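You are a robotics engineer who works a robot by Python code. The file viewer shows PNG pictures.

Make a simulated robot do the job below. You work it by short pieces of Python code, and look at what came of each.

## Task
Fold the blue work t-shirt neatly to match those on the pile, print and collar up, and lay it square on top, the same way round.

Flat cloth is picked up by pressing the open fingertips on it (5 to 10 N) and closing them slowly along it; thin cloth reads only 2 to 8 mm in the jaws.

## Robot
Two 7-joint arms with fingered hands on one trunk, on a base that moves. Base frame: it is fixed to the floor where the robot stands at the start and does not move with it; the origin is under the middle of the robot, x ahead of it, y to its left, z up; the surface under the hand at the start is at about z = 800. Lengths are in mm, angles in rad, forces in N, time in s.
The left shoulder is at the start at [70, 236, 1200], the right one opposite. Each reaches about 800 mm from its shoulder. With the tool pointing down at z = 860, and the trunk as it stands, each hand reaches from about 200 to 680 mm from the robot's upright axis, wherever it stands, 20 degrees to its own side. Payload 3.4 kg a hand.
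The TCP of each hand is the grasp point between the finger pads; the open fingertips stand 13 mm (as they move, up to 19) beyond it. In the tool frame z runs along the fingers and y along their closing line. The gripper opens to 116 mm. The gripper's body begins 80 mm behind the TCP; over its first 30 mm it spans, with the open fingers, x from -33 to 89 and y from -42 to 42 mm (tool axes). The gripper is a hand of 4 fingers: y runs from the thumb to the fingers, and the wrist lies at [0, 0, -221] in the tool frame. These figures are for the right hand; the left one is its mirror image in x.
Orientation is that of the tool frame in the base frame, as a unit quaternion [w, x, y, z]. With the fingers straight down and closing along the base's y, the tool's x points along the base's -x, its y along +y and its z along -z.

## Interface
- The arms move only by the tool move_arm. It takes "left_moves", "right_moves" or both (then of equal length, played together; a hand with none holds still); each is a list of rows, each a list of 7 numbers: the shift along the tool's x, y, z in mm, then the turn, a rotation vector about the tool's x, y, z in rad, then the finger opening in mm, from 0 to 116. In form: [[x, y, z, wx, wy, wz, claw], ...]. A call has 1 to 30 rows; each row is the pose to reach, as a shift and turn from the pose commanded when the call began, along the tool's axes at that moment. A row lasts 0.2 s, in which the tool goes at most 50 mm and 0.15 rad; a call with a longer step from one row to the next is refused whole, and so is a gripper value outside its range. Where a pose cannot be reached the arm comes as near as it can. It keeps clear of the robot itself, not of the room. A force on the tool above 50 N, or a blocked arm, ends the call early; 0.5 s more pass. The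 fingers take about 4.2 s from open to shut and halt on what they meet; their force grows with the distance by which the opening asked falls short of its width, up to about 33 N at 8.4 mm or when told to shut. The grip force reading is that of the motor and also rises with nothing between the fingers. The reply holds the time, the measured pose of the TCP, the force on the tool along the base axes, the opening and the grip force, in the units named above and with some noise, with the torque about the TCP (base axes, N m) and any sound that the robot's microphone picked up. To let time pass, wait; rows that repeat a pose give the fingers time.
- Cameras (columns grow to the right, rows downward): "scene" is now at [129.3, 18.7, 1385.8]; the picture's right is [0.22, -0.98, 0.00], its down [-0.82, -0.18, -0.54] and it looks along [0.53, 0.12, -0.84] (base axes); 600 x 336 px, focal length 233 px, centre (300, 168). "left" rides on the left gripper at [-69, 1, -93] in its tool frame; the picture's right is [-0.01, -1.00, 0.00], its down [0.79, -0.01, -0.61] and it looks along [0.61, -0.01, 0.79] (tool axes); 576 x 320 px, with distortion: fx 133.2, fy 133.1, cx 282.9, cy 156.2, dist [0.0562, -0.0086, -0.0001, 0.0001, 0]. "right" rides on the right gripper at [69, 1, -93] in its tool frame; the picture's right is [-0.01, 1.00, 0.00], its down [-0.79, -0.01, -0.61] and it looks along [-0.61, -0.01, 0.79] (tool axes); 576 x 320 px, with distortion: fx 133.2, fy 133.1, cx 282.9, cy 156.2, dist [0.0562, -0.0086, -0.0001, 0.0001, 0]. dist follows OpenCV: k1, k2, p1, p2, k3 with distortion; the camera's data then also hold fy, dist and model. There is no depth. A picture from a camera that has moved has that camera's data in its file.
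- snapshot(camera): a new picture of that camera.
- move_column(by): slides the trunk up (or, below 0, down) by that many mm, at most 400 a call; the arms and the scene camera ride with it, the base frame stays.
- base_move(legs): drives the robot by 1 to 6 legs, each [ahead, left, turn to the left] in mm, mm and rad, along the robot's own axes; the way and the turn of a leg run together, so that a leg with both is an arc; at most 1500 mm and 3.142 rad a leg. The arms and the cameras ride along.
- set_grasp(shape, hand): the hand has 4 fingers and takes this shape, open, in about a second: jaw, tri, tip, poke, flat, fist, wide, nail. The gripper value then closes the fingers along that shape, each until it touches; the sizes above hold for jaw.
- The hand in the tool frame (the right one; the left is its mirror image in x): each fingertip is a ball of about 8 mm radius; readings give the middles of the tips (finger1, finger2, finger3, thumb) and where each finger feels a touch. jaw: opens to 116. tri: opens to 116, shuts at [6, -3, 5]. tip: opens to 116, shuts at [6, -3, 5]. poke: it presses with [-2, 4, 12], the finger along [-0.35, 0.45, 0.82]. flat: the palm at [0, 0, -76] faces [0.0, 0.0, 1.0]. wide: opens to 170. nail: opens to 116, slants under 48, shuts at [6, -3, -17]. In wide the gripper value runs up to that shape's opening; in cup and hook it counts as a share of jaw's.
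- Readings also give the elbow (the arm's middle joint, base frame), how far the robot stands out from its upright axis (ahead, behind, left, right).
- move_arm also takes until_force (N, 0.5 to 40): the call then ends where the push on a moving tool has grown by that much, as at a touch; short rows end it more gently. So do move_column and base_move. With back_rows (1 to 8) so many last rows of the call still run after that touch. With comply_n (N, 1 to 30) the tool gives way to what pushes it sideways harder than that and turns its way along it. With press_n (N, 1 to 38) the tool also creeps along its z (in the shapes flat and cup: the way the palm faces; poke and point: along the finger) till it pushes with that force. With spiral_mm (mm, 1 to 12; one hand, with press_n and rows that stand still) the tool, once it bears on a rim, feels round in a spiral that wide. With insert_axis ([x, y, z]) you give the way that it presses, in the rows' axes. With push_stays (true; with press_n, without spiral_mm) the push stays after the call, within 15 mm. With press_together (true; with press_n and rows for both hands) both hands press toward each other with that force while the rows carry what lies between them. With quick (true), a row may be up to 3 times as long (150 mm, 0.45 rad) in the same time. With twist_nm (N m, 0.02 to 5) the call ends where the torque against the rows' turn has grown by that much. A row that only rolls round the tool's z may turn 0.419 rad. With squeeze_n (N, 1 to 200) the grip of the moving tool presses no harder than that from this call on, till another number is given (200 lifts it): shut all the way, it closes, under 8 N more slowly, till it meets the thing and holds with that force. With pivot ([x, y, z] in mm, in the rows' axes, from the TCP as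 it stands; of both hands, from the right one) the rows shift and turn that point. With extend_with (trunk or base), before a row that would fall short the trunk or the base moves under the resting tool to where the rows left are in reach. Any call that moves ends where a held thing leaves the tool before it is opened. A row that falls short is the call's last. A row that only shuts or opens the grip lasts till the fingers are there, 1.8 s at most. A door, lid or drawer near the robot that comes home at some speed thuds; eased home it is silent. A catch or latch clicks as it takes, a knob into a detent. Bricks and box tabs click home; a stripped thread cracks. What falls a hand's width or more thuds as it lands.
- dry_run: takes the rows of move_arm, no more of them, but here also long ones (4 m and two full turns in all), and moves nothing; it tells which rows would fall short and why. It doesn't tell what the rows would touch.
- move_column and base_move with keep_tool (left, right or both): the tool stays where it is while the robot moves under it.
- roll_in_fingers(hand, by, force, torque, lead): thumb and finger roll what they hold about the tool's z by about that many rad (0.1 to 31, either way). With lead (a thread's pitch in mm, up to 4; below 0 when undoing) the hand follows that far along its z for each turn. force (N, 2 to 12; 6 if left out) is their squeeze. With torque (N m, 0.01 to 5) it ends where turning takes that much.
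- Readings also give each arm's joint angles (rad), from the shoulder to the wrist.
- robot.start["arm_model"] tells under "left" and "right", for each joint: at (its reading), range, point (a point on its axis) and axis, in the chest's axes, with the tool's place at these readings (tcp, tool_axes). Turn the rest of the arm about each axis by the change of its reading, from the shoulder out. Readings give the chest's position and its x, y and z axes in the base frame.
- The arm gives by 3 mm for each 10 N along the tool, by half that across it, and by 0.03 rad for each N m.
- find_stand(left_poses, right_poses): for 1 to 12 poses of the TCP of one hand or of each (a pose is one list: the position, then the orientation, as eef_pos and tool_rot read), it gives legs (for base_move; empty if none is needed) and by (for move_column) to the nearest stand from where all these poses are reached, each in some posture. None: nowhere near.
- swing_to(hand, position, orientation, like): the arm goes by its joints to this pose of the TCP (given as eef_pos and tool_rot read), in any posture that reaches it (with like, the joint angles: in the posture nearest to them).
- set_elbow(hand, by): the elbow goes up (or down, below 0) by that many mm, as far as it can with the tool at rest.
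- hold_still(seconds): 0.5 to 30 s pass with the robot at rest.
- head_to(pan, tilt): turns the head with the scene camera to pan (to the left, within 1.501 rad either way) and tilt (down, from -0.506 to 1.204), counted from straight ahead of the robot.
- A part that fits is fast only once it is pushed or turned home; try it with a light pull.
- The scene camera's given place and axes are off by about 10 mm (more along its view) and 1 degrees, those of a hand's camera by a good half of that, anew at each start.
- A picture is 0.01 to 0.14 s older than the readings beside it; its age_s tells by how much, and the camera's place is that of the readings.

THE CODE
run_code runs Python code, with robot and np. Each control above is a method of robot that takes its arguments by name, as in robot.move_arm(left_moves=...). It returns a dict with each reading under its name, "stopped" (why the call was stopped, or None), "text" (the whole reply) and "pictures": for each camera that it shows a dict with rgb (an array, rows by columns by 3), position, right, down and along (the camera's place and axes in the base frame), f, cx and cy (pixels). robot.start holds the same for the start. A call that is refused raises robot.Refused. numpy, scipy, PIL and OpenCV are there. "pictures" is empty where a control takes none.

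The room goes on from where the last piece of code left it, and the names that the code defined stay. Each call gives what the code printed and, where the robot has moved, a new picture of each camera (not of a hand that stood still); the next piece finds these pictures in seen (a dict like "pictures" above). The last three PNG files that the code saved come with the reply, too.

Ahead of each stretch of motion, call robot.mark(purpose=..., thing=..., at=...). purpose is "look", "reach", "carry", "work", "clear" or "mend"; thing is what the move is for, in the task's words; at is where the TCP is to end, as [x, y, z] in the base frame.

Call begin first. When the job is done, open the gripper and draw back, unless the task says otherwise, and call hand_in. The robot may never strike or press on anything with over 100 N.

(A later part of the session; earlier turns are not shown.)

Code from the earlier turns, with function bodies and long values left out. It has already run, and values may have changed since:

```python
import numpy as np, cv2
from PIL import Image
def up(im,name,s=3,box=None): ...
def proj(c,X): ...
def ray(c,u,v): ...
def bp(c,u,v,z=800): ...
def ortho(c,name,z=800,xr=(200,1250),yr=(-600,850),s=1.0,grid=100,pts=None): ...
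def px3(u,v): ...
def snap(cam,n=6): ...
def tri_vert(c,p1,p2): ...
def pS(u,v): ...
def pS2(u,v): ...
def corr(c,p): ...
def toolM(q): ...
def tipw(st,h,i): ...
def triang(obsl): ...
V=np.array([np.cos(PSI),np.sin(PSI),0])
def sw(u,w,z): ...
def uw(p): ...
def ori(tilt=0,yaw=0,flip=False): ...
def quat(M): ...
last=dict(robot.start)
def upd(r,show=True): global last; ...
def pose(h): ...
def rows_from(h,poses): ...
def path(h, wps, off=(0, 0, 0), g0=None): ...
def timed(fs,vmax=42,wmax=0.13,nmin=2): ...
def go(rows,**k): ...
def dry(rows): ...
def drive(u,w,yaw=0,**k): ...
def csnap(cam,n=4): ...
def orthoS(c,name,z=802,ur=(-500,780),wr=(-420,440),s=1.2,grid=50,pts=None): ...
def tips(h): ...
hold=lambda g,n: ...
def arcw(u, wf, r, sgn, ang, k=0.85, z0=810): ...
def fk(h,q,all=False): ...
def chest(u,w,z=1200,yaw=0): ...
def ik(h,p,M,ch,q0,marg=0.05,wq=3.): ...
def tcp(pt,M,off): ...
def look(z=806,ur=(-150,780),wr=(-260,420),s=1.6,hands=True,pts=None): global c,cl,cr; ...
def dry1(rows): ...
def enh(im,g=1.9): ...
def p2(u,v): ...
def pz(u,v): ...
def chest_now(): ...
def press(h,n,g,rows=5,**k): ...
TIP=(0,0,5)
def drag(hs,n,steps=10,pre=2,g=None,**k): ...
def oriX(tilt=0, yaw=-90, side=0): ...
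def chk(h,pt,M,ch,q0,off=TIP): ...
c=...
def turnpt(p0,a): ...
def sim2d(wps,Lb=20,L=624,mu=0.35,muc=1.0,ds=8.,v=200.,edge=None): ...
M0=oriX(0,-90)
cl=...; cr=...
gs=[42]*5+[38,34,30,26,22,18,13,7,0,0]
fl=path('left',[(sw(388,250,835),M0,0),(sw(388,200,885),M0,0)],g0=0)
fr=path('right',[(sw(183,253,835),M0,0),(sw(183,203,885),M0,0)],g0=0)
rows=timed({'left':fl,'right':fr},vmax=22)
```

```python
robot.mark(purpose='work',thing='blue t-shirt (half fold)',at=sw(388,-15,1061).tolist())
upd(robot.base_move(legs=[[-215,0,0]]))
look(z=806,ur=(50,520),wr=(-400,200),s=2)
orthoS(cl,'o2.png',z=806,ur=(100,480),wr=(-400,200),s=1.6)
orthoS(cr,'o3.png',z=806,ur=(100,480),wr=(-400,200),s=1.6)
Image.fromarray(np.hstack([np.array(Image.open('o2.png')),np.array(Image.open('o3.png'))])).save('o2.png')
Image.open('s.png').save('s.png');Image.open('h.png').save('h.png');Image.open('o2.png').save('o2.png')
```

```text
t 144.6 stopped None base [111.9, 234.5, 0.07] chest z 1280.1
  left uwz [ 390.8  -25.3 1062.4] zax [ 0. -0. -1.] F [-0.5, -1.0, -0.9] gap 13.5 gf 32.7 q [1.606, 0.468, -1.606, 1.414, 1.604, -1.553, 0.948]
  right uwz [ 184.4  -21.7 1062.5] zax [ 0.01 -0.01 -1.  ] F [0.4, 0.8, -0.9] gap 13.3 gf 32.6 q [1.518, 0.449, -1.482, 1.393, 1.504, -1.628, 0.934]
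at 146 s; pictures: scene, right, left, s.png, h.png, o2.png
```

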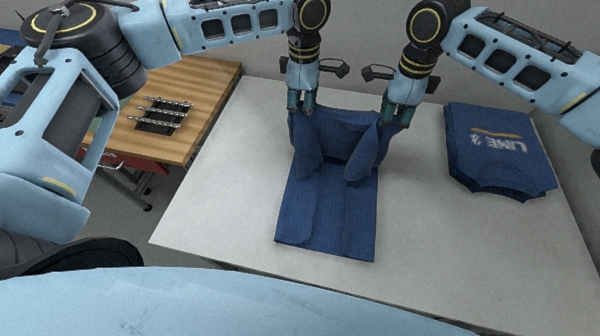

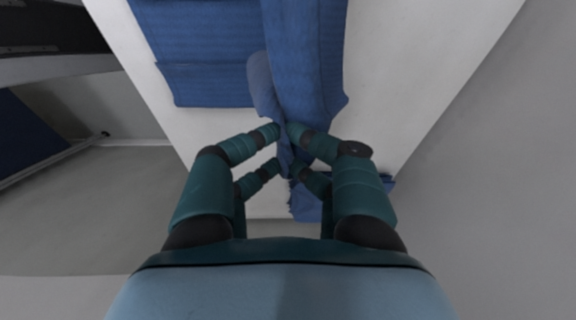

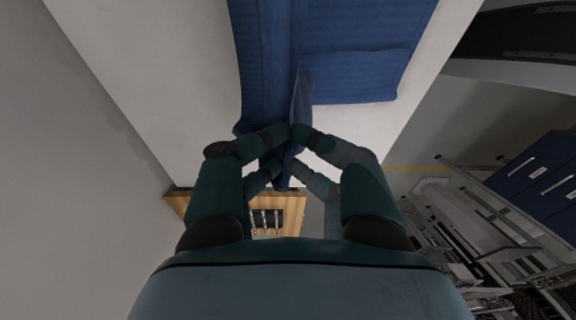

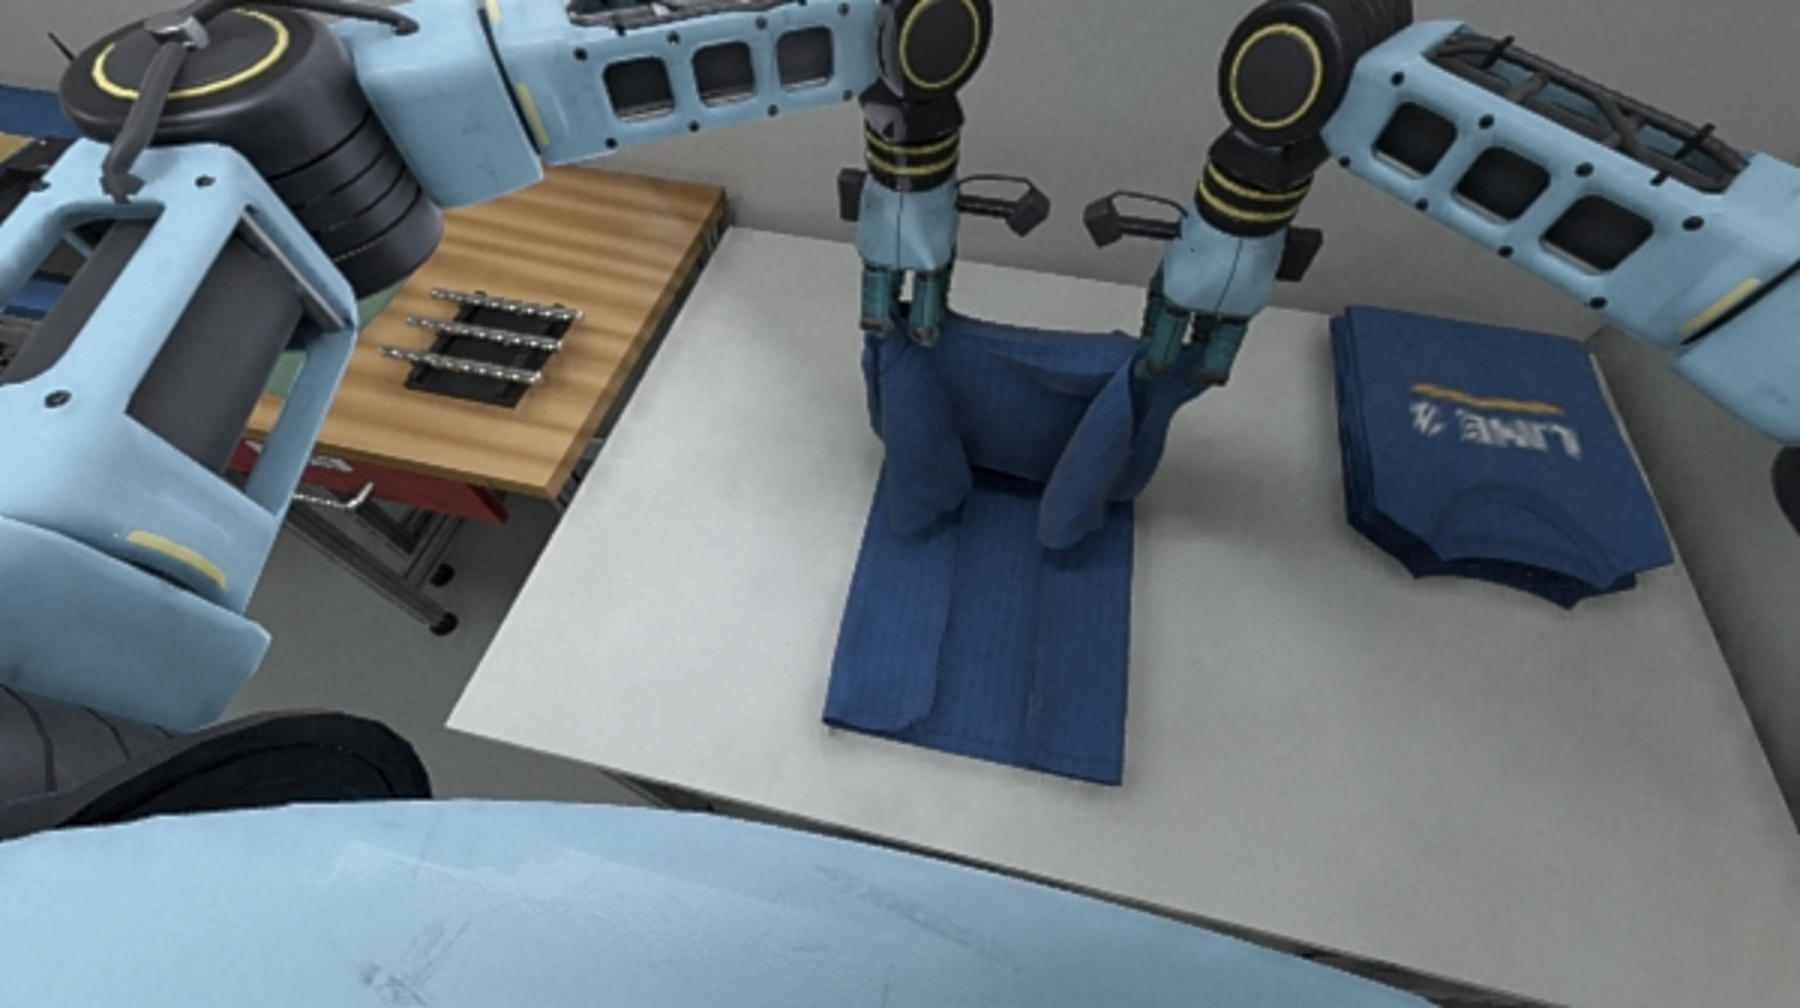

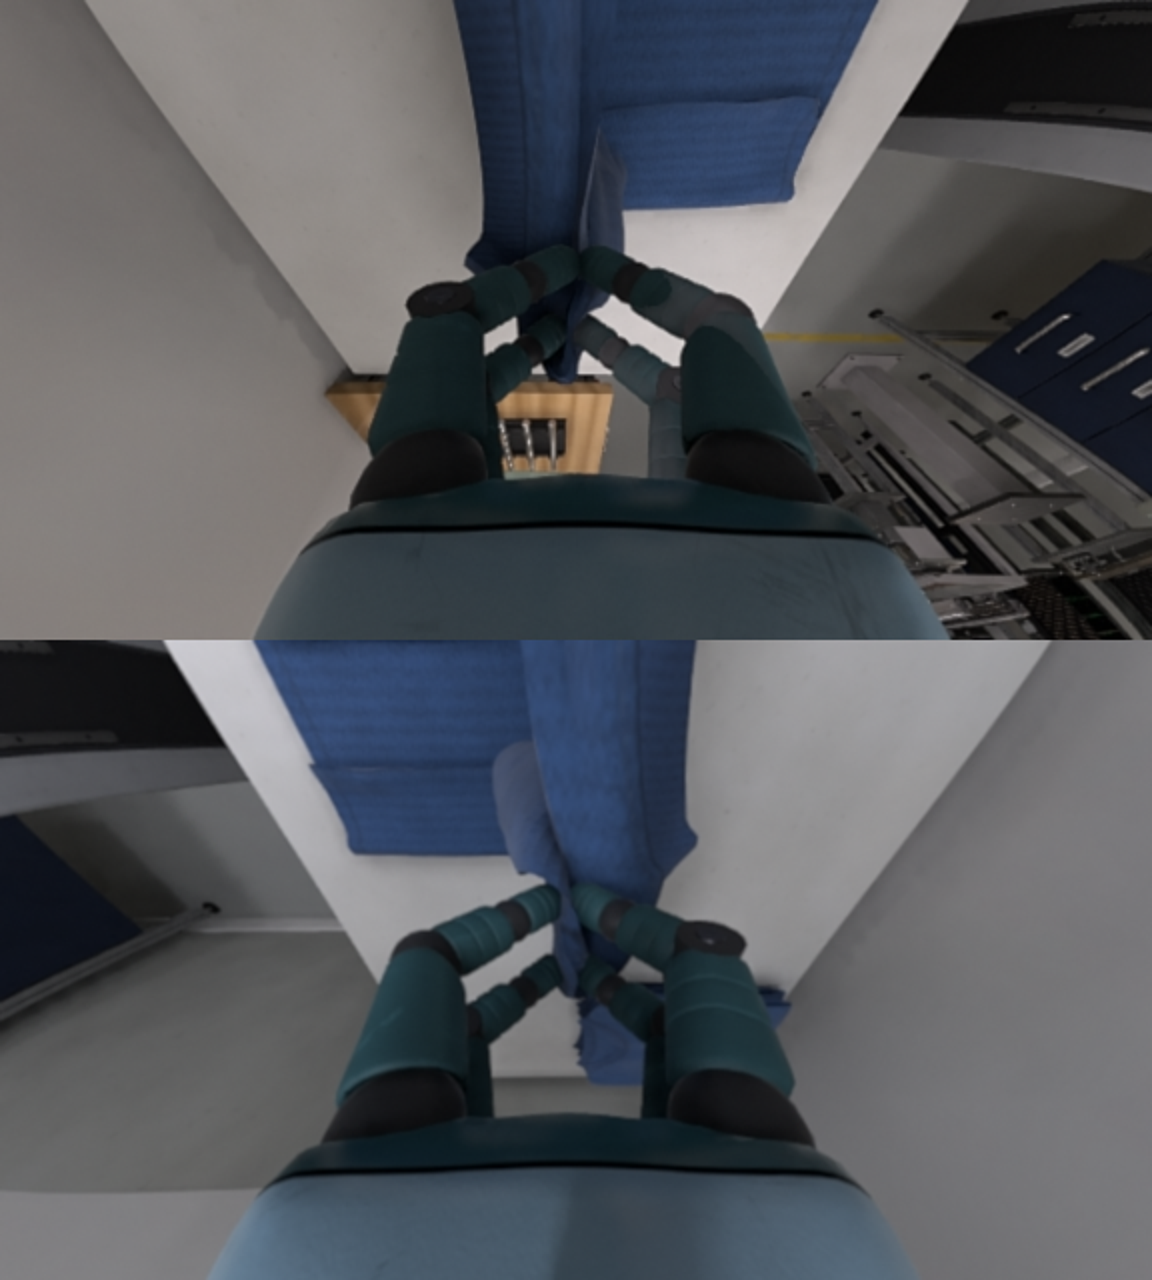

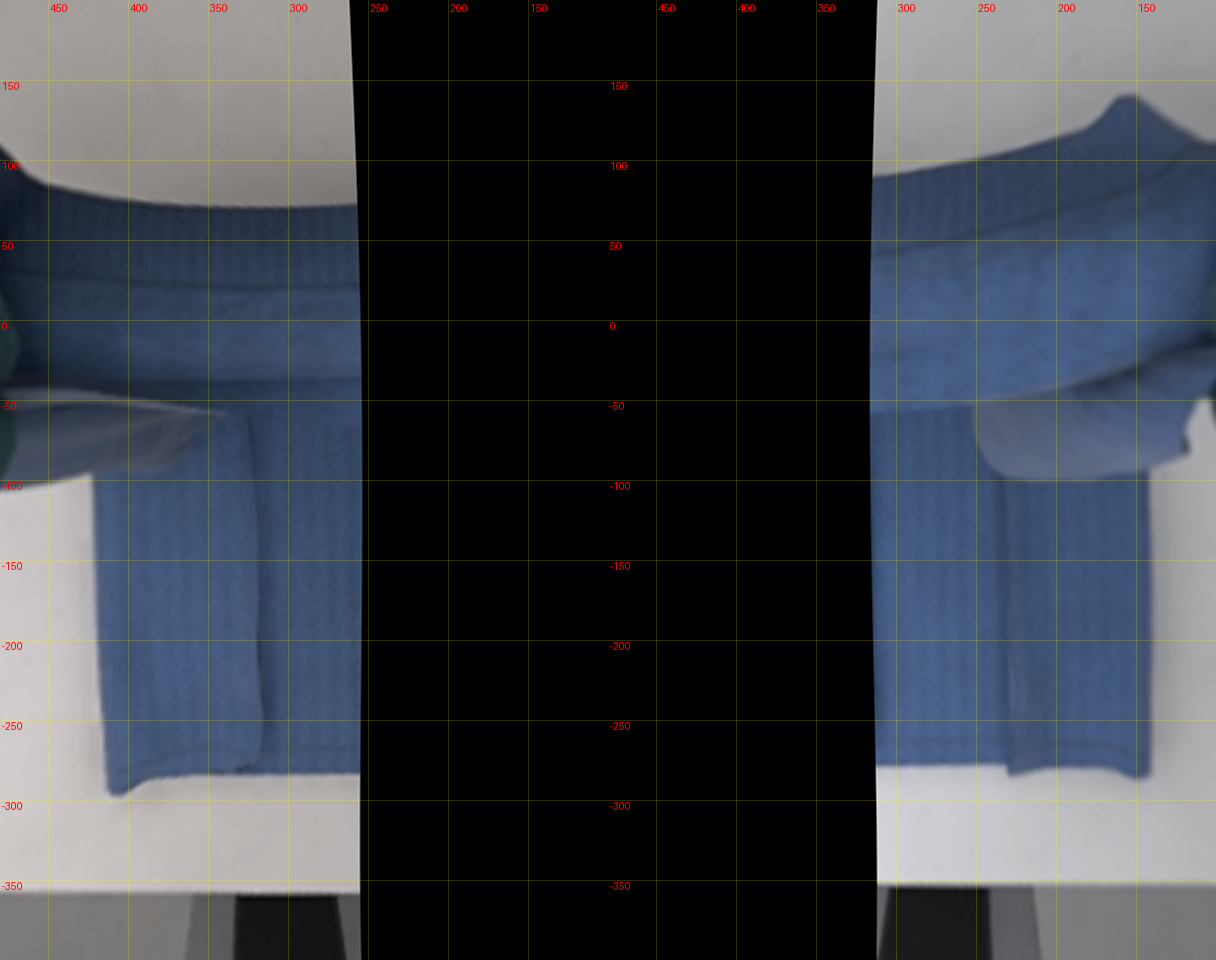

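```python
def catpt(h,xf=-230,a=30):
    s=np.sqrt(h*h+2*a*h); return xf+s-a*np.arcsinh(s/a)
wp=[(238,14,0.15),(180,48,0.45),(115,76,0.8),(60,85,1)]
print([(h,round(catpt(h))) for h,_,_ in wp])
def mk(wp,xf=-230):
    fl=path('left',[(sw(391-10*k,catpt(h,xf),810+h),oriX(t,-90),0) for h,t,k in wp],off=TIP,g0=0)
    fr=path('right',[(sw(184.5-10*k,catpt(h,xf)+3*(1-k),810+h),oriX(t,-90),0) for h,t,k in wp],off=TIP,g0=0)
    return timed({'left':fl,'right':fr},vmax=26,wmax=0.11)
rows=mk(wp); print(len(rows['left_moves'])); dry(rows)
ch=chest_now()
for h,u in (('left',381),('right',175)):
    q=np.array(last[h+'_joint angles']); print(h)
    for (w,z,t) in [(catpt(a),810+a,t) for a,t,_ in wp]+[(-260,868,85),(-300,890,70)]:
        M=oriX(t,-90); pt=sw(u,w,z)
        print((round(w),z,t),chk(h,pt,M,ch,q)); q,e=ik(h,tcp(pt,M,TIP),M,ch,q)
print(uw(bp(c,1000/3,485/3,806)).round(), uw(c['position']).round())
```

```text
[(238, -50), (180, -101), (115, -156), (60, -198)]
17
{'left_moves': 17, 'right_moves': 17} every row is in reach
left fingertips at the last pose, as now bent (base frame): [[461.0, 333.0, 876.0], [459.0, 371.0, 879.0], [458.0, 371.0, 863.0], [460.0, 333.0, 861.0]]
right fingertips at the last pose, as now bent (base frame): [[474.0, 165.0, 877.0], [477.0, 127.0, 879.0], [474.0, 127.0, 862.0], [471.0, 164.0, 862.0]]
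left
(-50, 1048, 14) e0 q[ 1.6  0.6 -1.6  1.8  1.4 -1.4  1.2] wrist(body)[448.  94. -12.] elbow[ 652. -244. 1285.]
(-101, 990, 48) e0 q[ 1.4  0.7 -1.9  2.3  0.3 -1.5  1.8] wrist(body)[ 284.   94. -138.] elbow[ 674. -264. 1224.]
(-156, 925, 76) e0 q[ 1.1  0.4 -2.3  2.  -0.5 -1.9  2.2] wrist(body)[ 178.   94. -300.] elbow[ 620. -272. 1139.]
(-198, 870, 85) e0 q[ 0.8  0.3 -2.3  1.7 -0.8 -2.   2.3] wrist(body)[ 130.   94. -390.] elbow[ 592. -311. 1080.]
(-260, 868, 85) e0 q[ 0.5  0.4 -2.2  1.7 -1.  -2.   2.1] wrist(body)[  68.   94. -392.] elbow[ 613. -370. 1048.]
(-300, 890, 70) e0 q[ 0.5  0.5 -2.2  2.1 -0.9 -2.   2. ] wrist(body)[  41.   94. -313.] elbow[ 638. -375. 1057.]
right
(-50, 1048, 14) e0 q[ 1.5  0.6 -1.5  1.8  1.3 -1.5  1.2] wrist(body)[ 448. -112.  -11.] elbow[ -93. -251. 1261.]
(-101, 990, 48) e0 q[ 1.2  0.8 -1.8  2.3  0.2 -1.5  1.7] wrist(body)[ 284. -112. -138.] elbow[-123. -286. 1202.]
(-156, 925, 76) e0 q[ 1.   0.6 -2.2  2.1 -0.7 -1.8  2.1] wrist(body)[ 178. -112. -300.] elbow[ -81. -299. 1126.]
(-198, 870, 85) e0 q[ 0.7  0.4 -2.3  1.7 -0.9 -1.9  2.2] wrist(body)[ 130. -112. -390.] elbow[ -45. -325. 1077.]
(-260, 868, 85) e0 q[ 0.5  0.5 -2.2  1.8 -1.  -2.   2.1] wrist(body)[  68. -112. -392.] elbow[ -54. -370. 1053.]
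(-300, 890, 70) e0 q[ 0.6  0.6 -2.2  2.1 -0.9 -2.   2. ] wrist(body)[  41. -112. -313.] elbow[ -78. -373. 1064.]
[290.  11. 806.] [ 305. -431. 1451.]
at 146 s; pictures: scene
```

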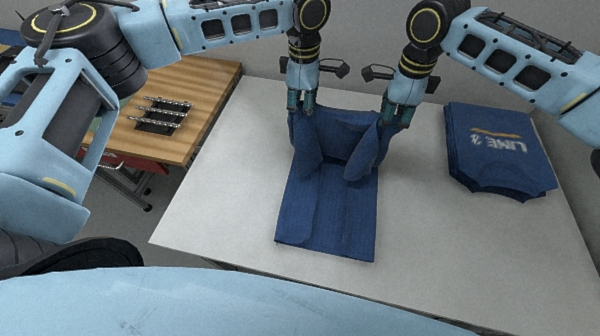

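```python
robot.mark(purpose='work',thing='blue t-shirt (half fold)',at=sw(381,-203,870).tolist())
go(rows)
look(z=815,ur=(50,520),wr=(-400,200),s=2)
```

```text
t 150.0 stopped None base [111.9, 234.5, 0.07] chest z 1280.1
  left uwz [ 380.7 -202.   870.2] zax [ 0.99  0.07 -0.09] F [0.1, -2.5, -0.8] gap 12.7 gf 33.1 q [0.646, 0.438, -2.161, 1.724, -0.935, -1.843, 2.147]
  right uwz [ 174.5 -202.4  870. ] zax [ 0.99  0.07 -0.09] F [1.0, 1.8, 0.9] gap 13.0 gf 33.2 q [0.579, 0.534, -2.079, 1.754, -1.028, -1.777, 2.129]
at 151 s; pictures: scene, right, left, s.png, o1.png, h.png
```

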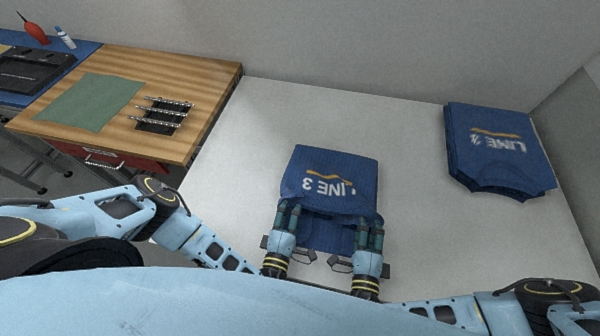

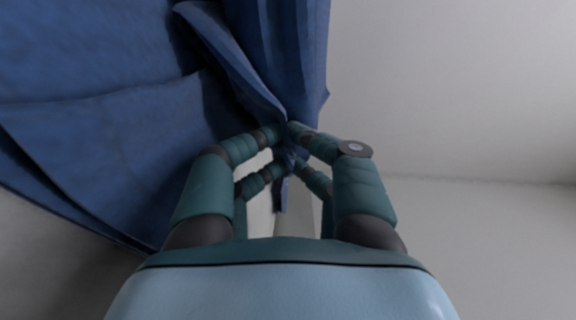

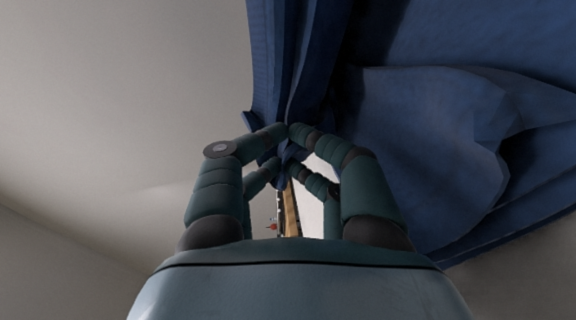

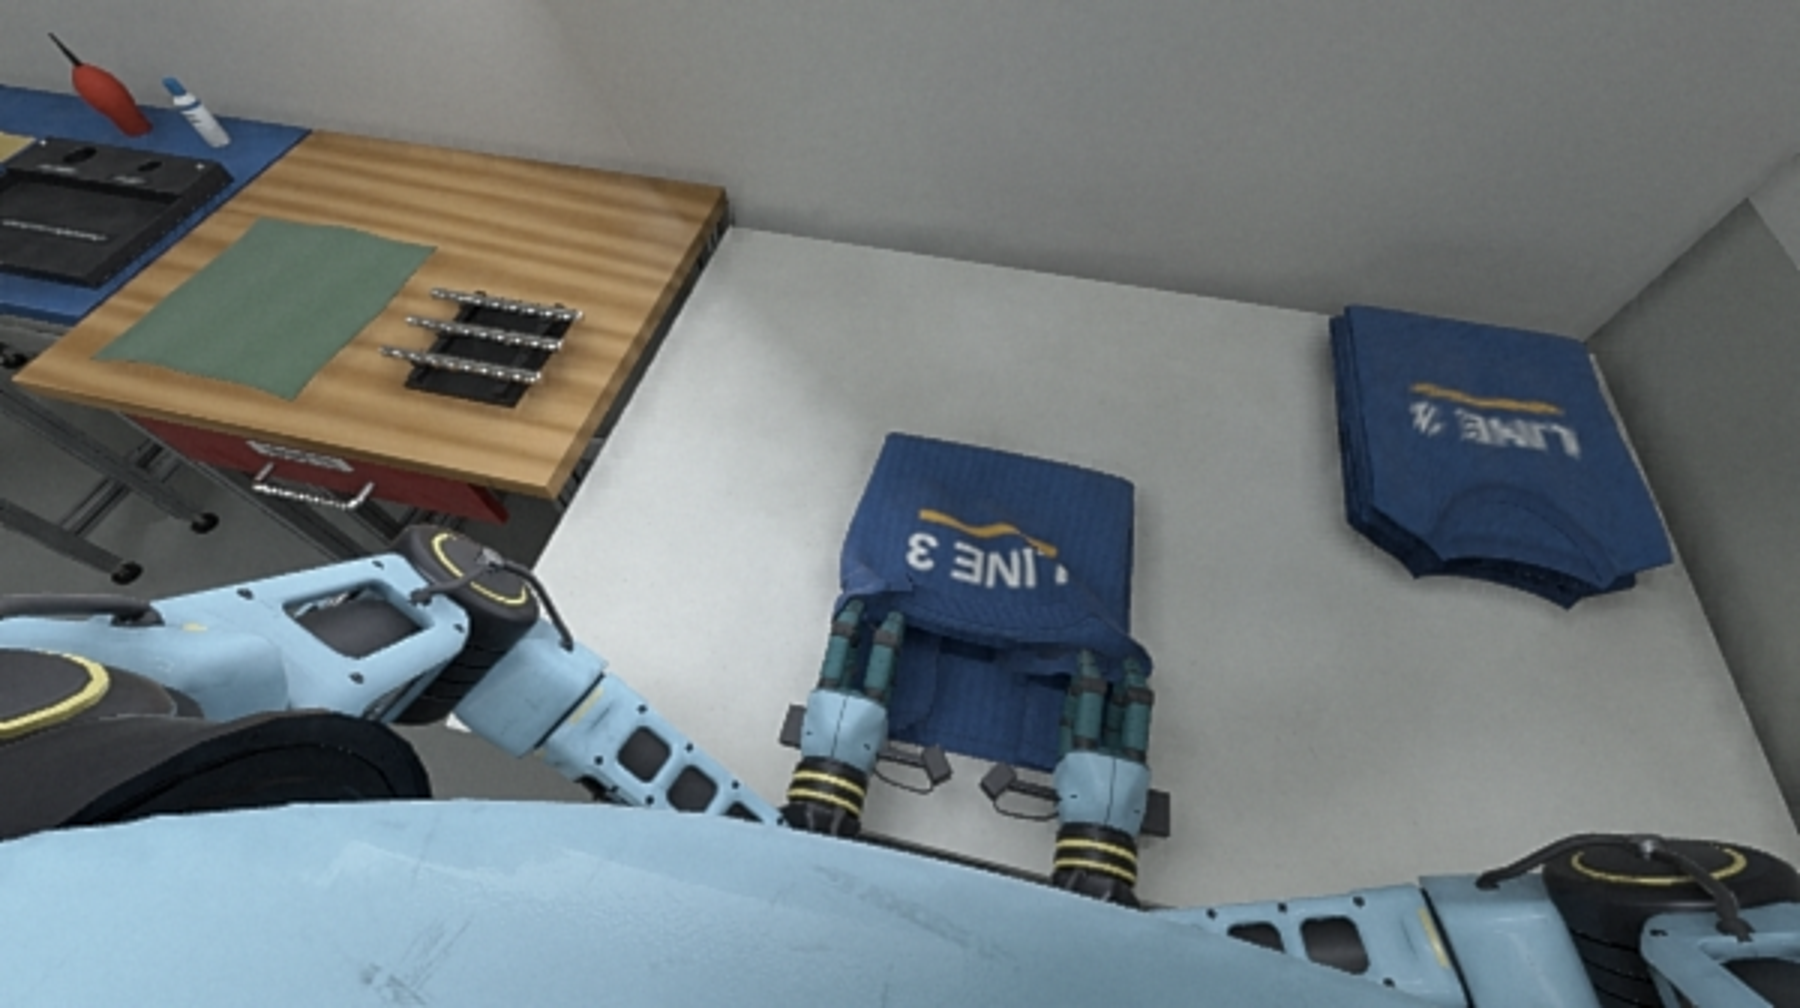

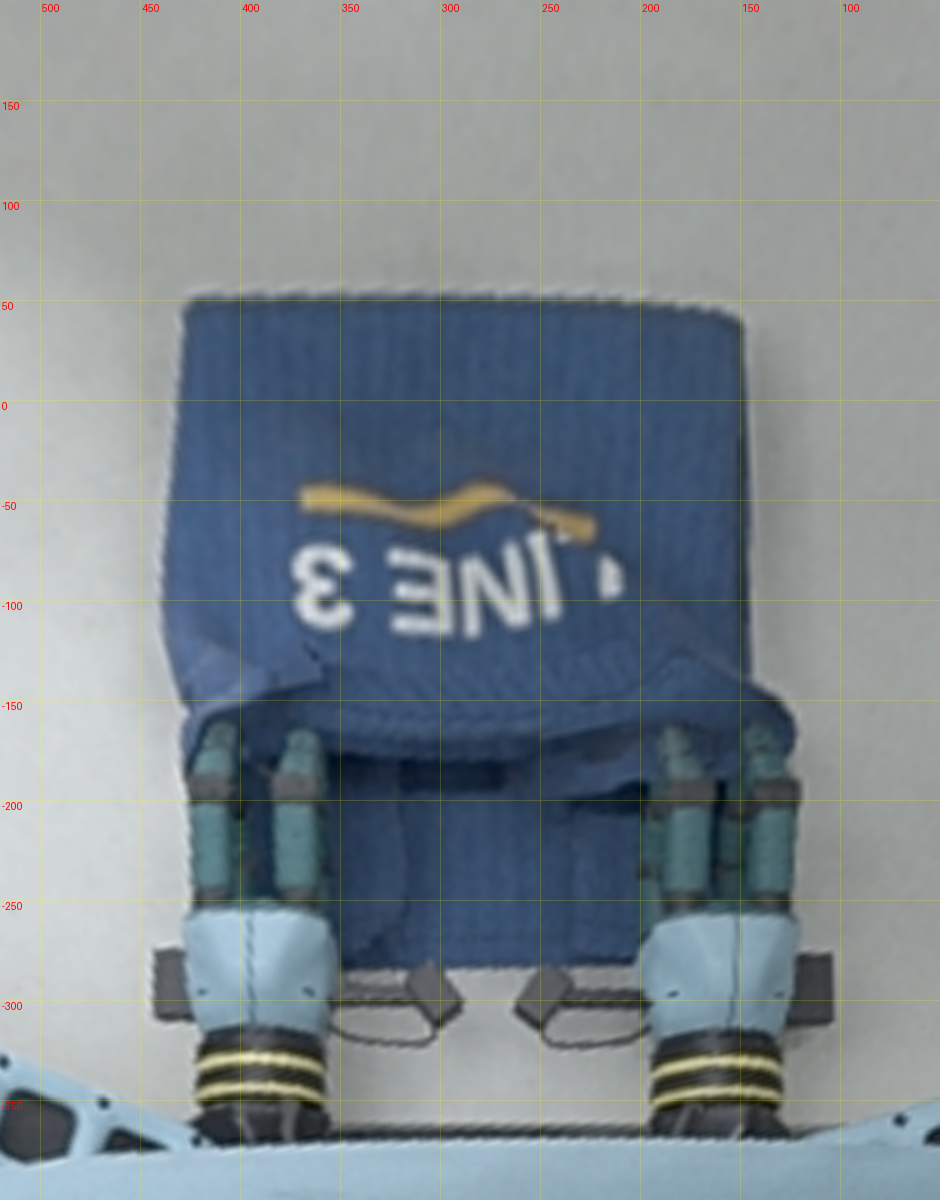

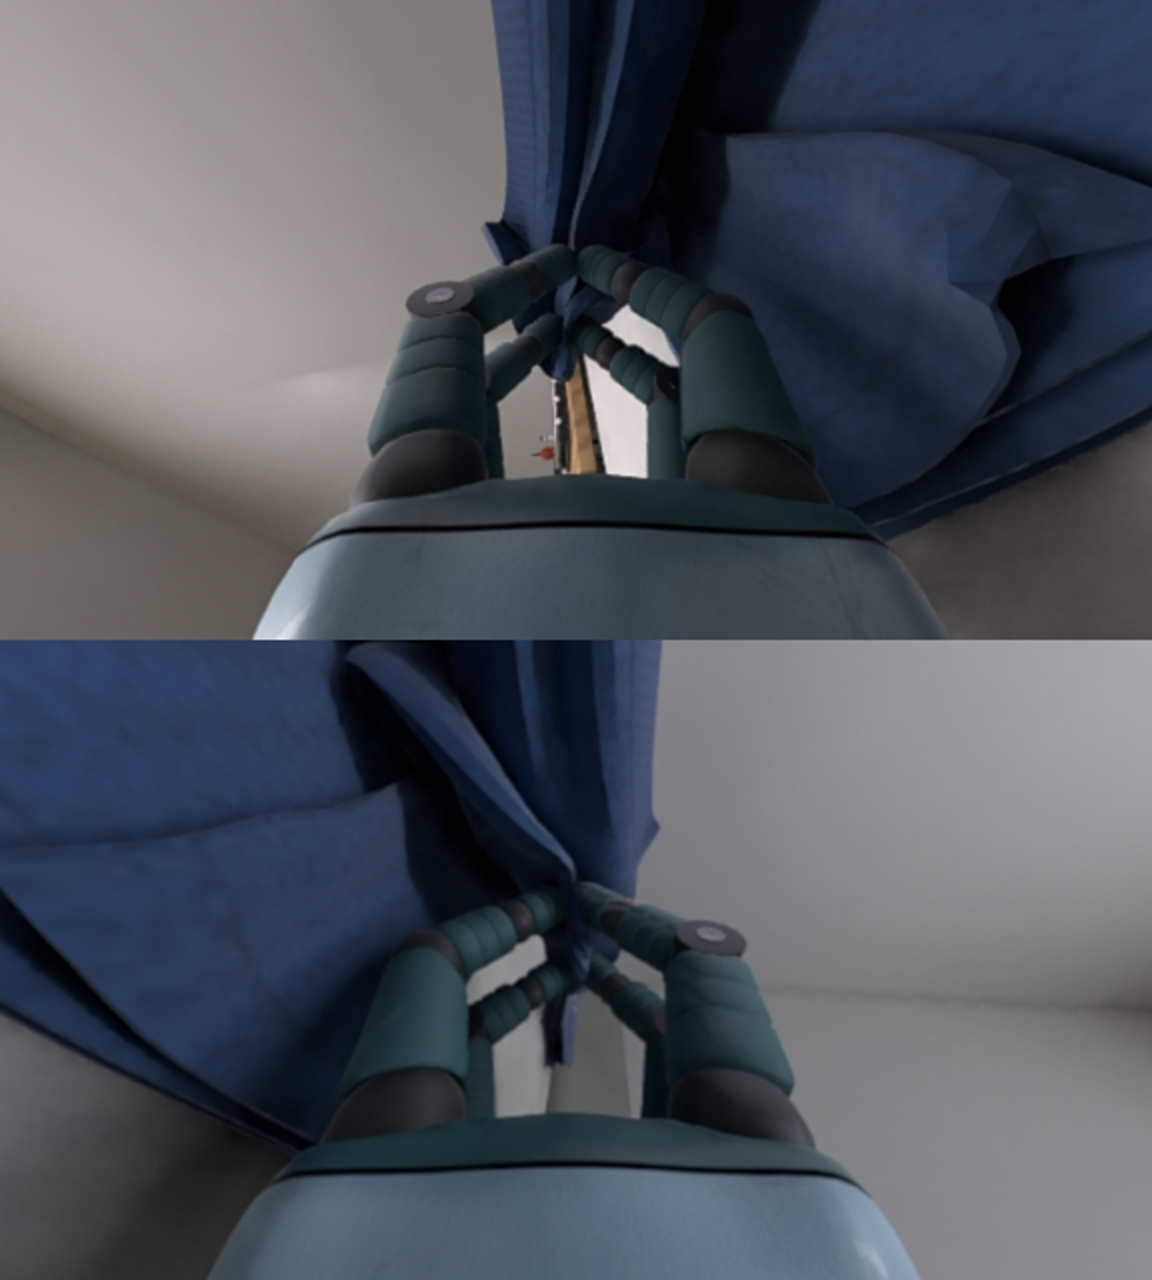

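```python
c=csnap('scene',10)
im=c['rgb'][135:265,260:400].astype(float)
g=im[...,2]; g=np.clip((g-60)/(150-60),0,1)*255
Image.fromarray(g.astype(np.uint8)).resize((1260,1170),Image.BICUBIC).save('z.png')
cl=csnap('left',8);cr=csnap('right',8)
im=np.vstack([cl['rgb'][0:200,200:480],cr['rgb'][0:200,100:380]]).astype(float)
Image.fromarray((255*np.clip(im/150,0,1)**0.55).astype(np.uint8)).resize((980,1400),Image.BICUBIC).save('h.png')
```

```text
at 155 s; pictures: z.png, h.png
```

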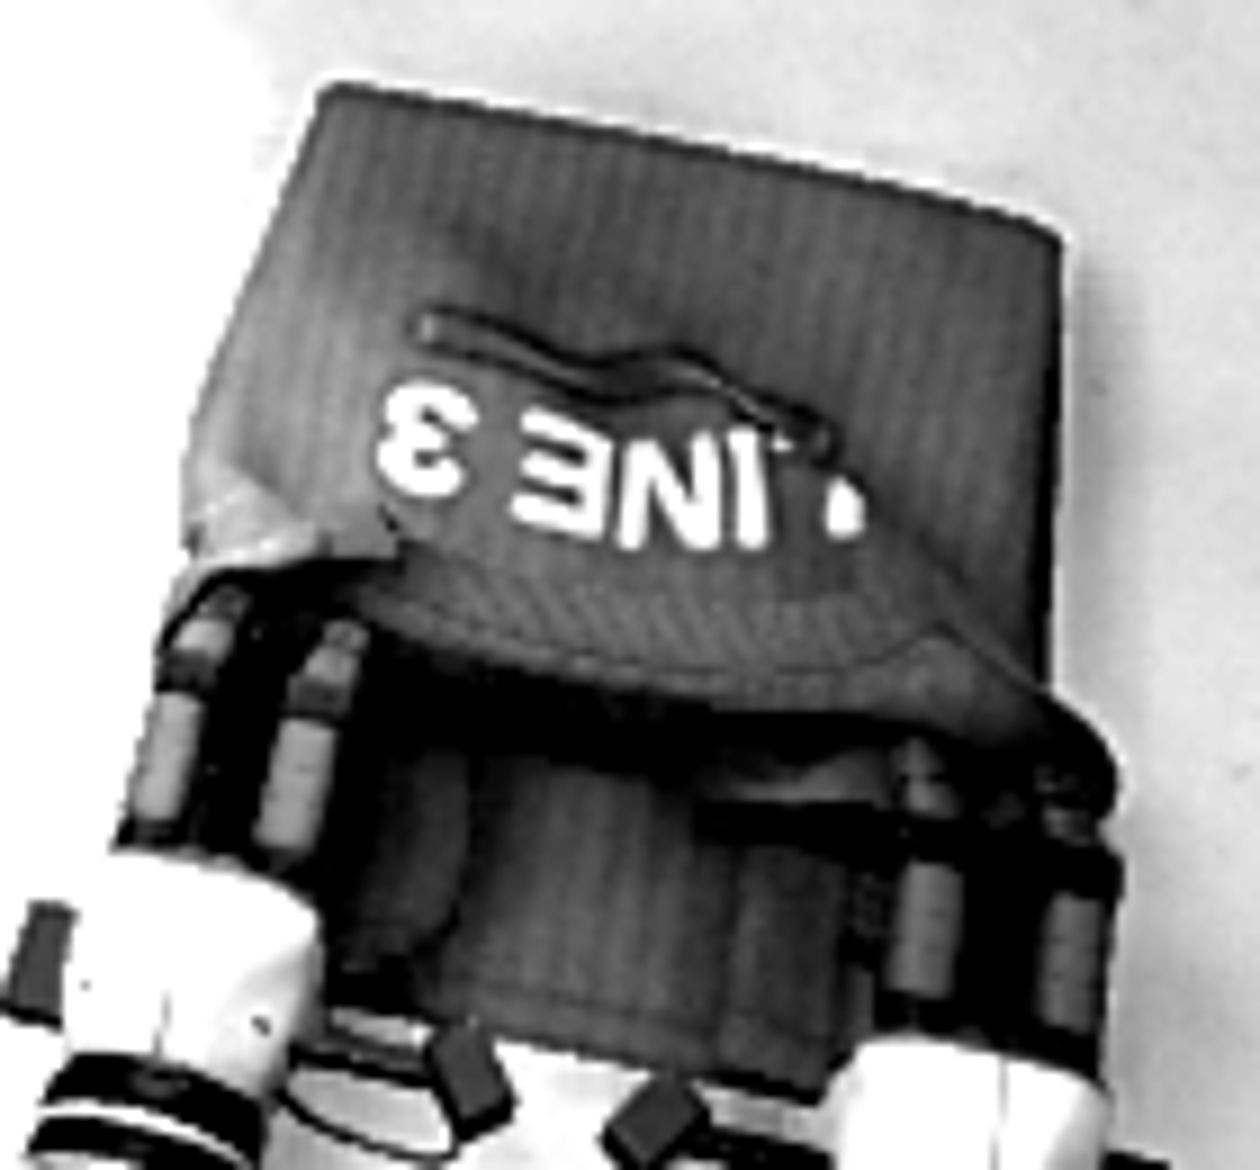

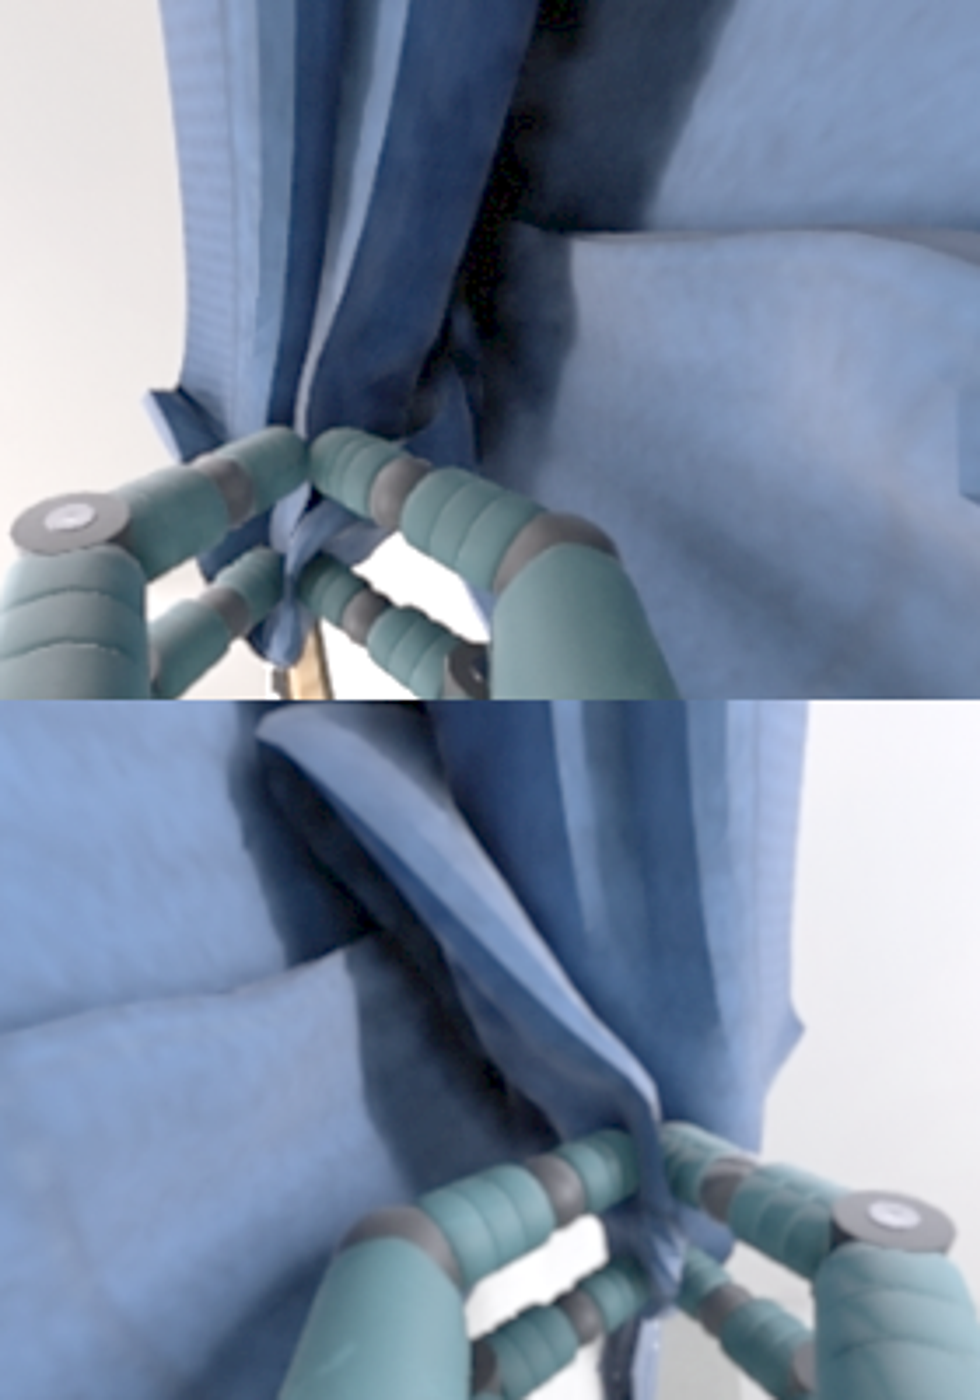

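```python
robot.mark(purpose='work',thing='blue t-shirt (half fold)',at=sw(382,-247,872).tolist())
fl=path('left',[(sw(382,-240,872),oriX(85,-90),0)],off=TIP,g0=0)
fr=path('right',[(sw(172,-243,872),oriX(85,-90),0)],off=TIP,g0=0)
rows=timed({'left':fl,'right':fr},vmax=12); d=dry1(rows); print(d)
if 'every row' in d:
    go(rows); look(z=815,ur=(50,520),wr=(-400,200),s=2)
```

```text
every row is in reach
t 157.0 stopped None base [111.9, 234.5, 0.07] chest z 1280.3
  left uwz [ 382.2 -244.7  872.4] zax [ 0.99  0.07 -0.09] F [0.0, -2.8, -1.3] gap 12.7 gf 33.4 q [0.45, 0.503, -2.044, 1.752, -1.136, -1.826, 2.058]
  right uwz [ 171.8 -247.7  872.6] zax [ 0.99  0.07 -0.09] F [1.5, 2.6, 0.6] gap 13.0 gf 32.3 q [0.367, 0.597, -1.951, 1.791, -1.223, -1.752, 2.054]
at 158 s; pictures: scene, right, left, s.png, o1.png, h.png
```

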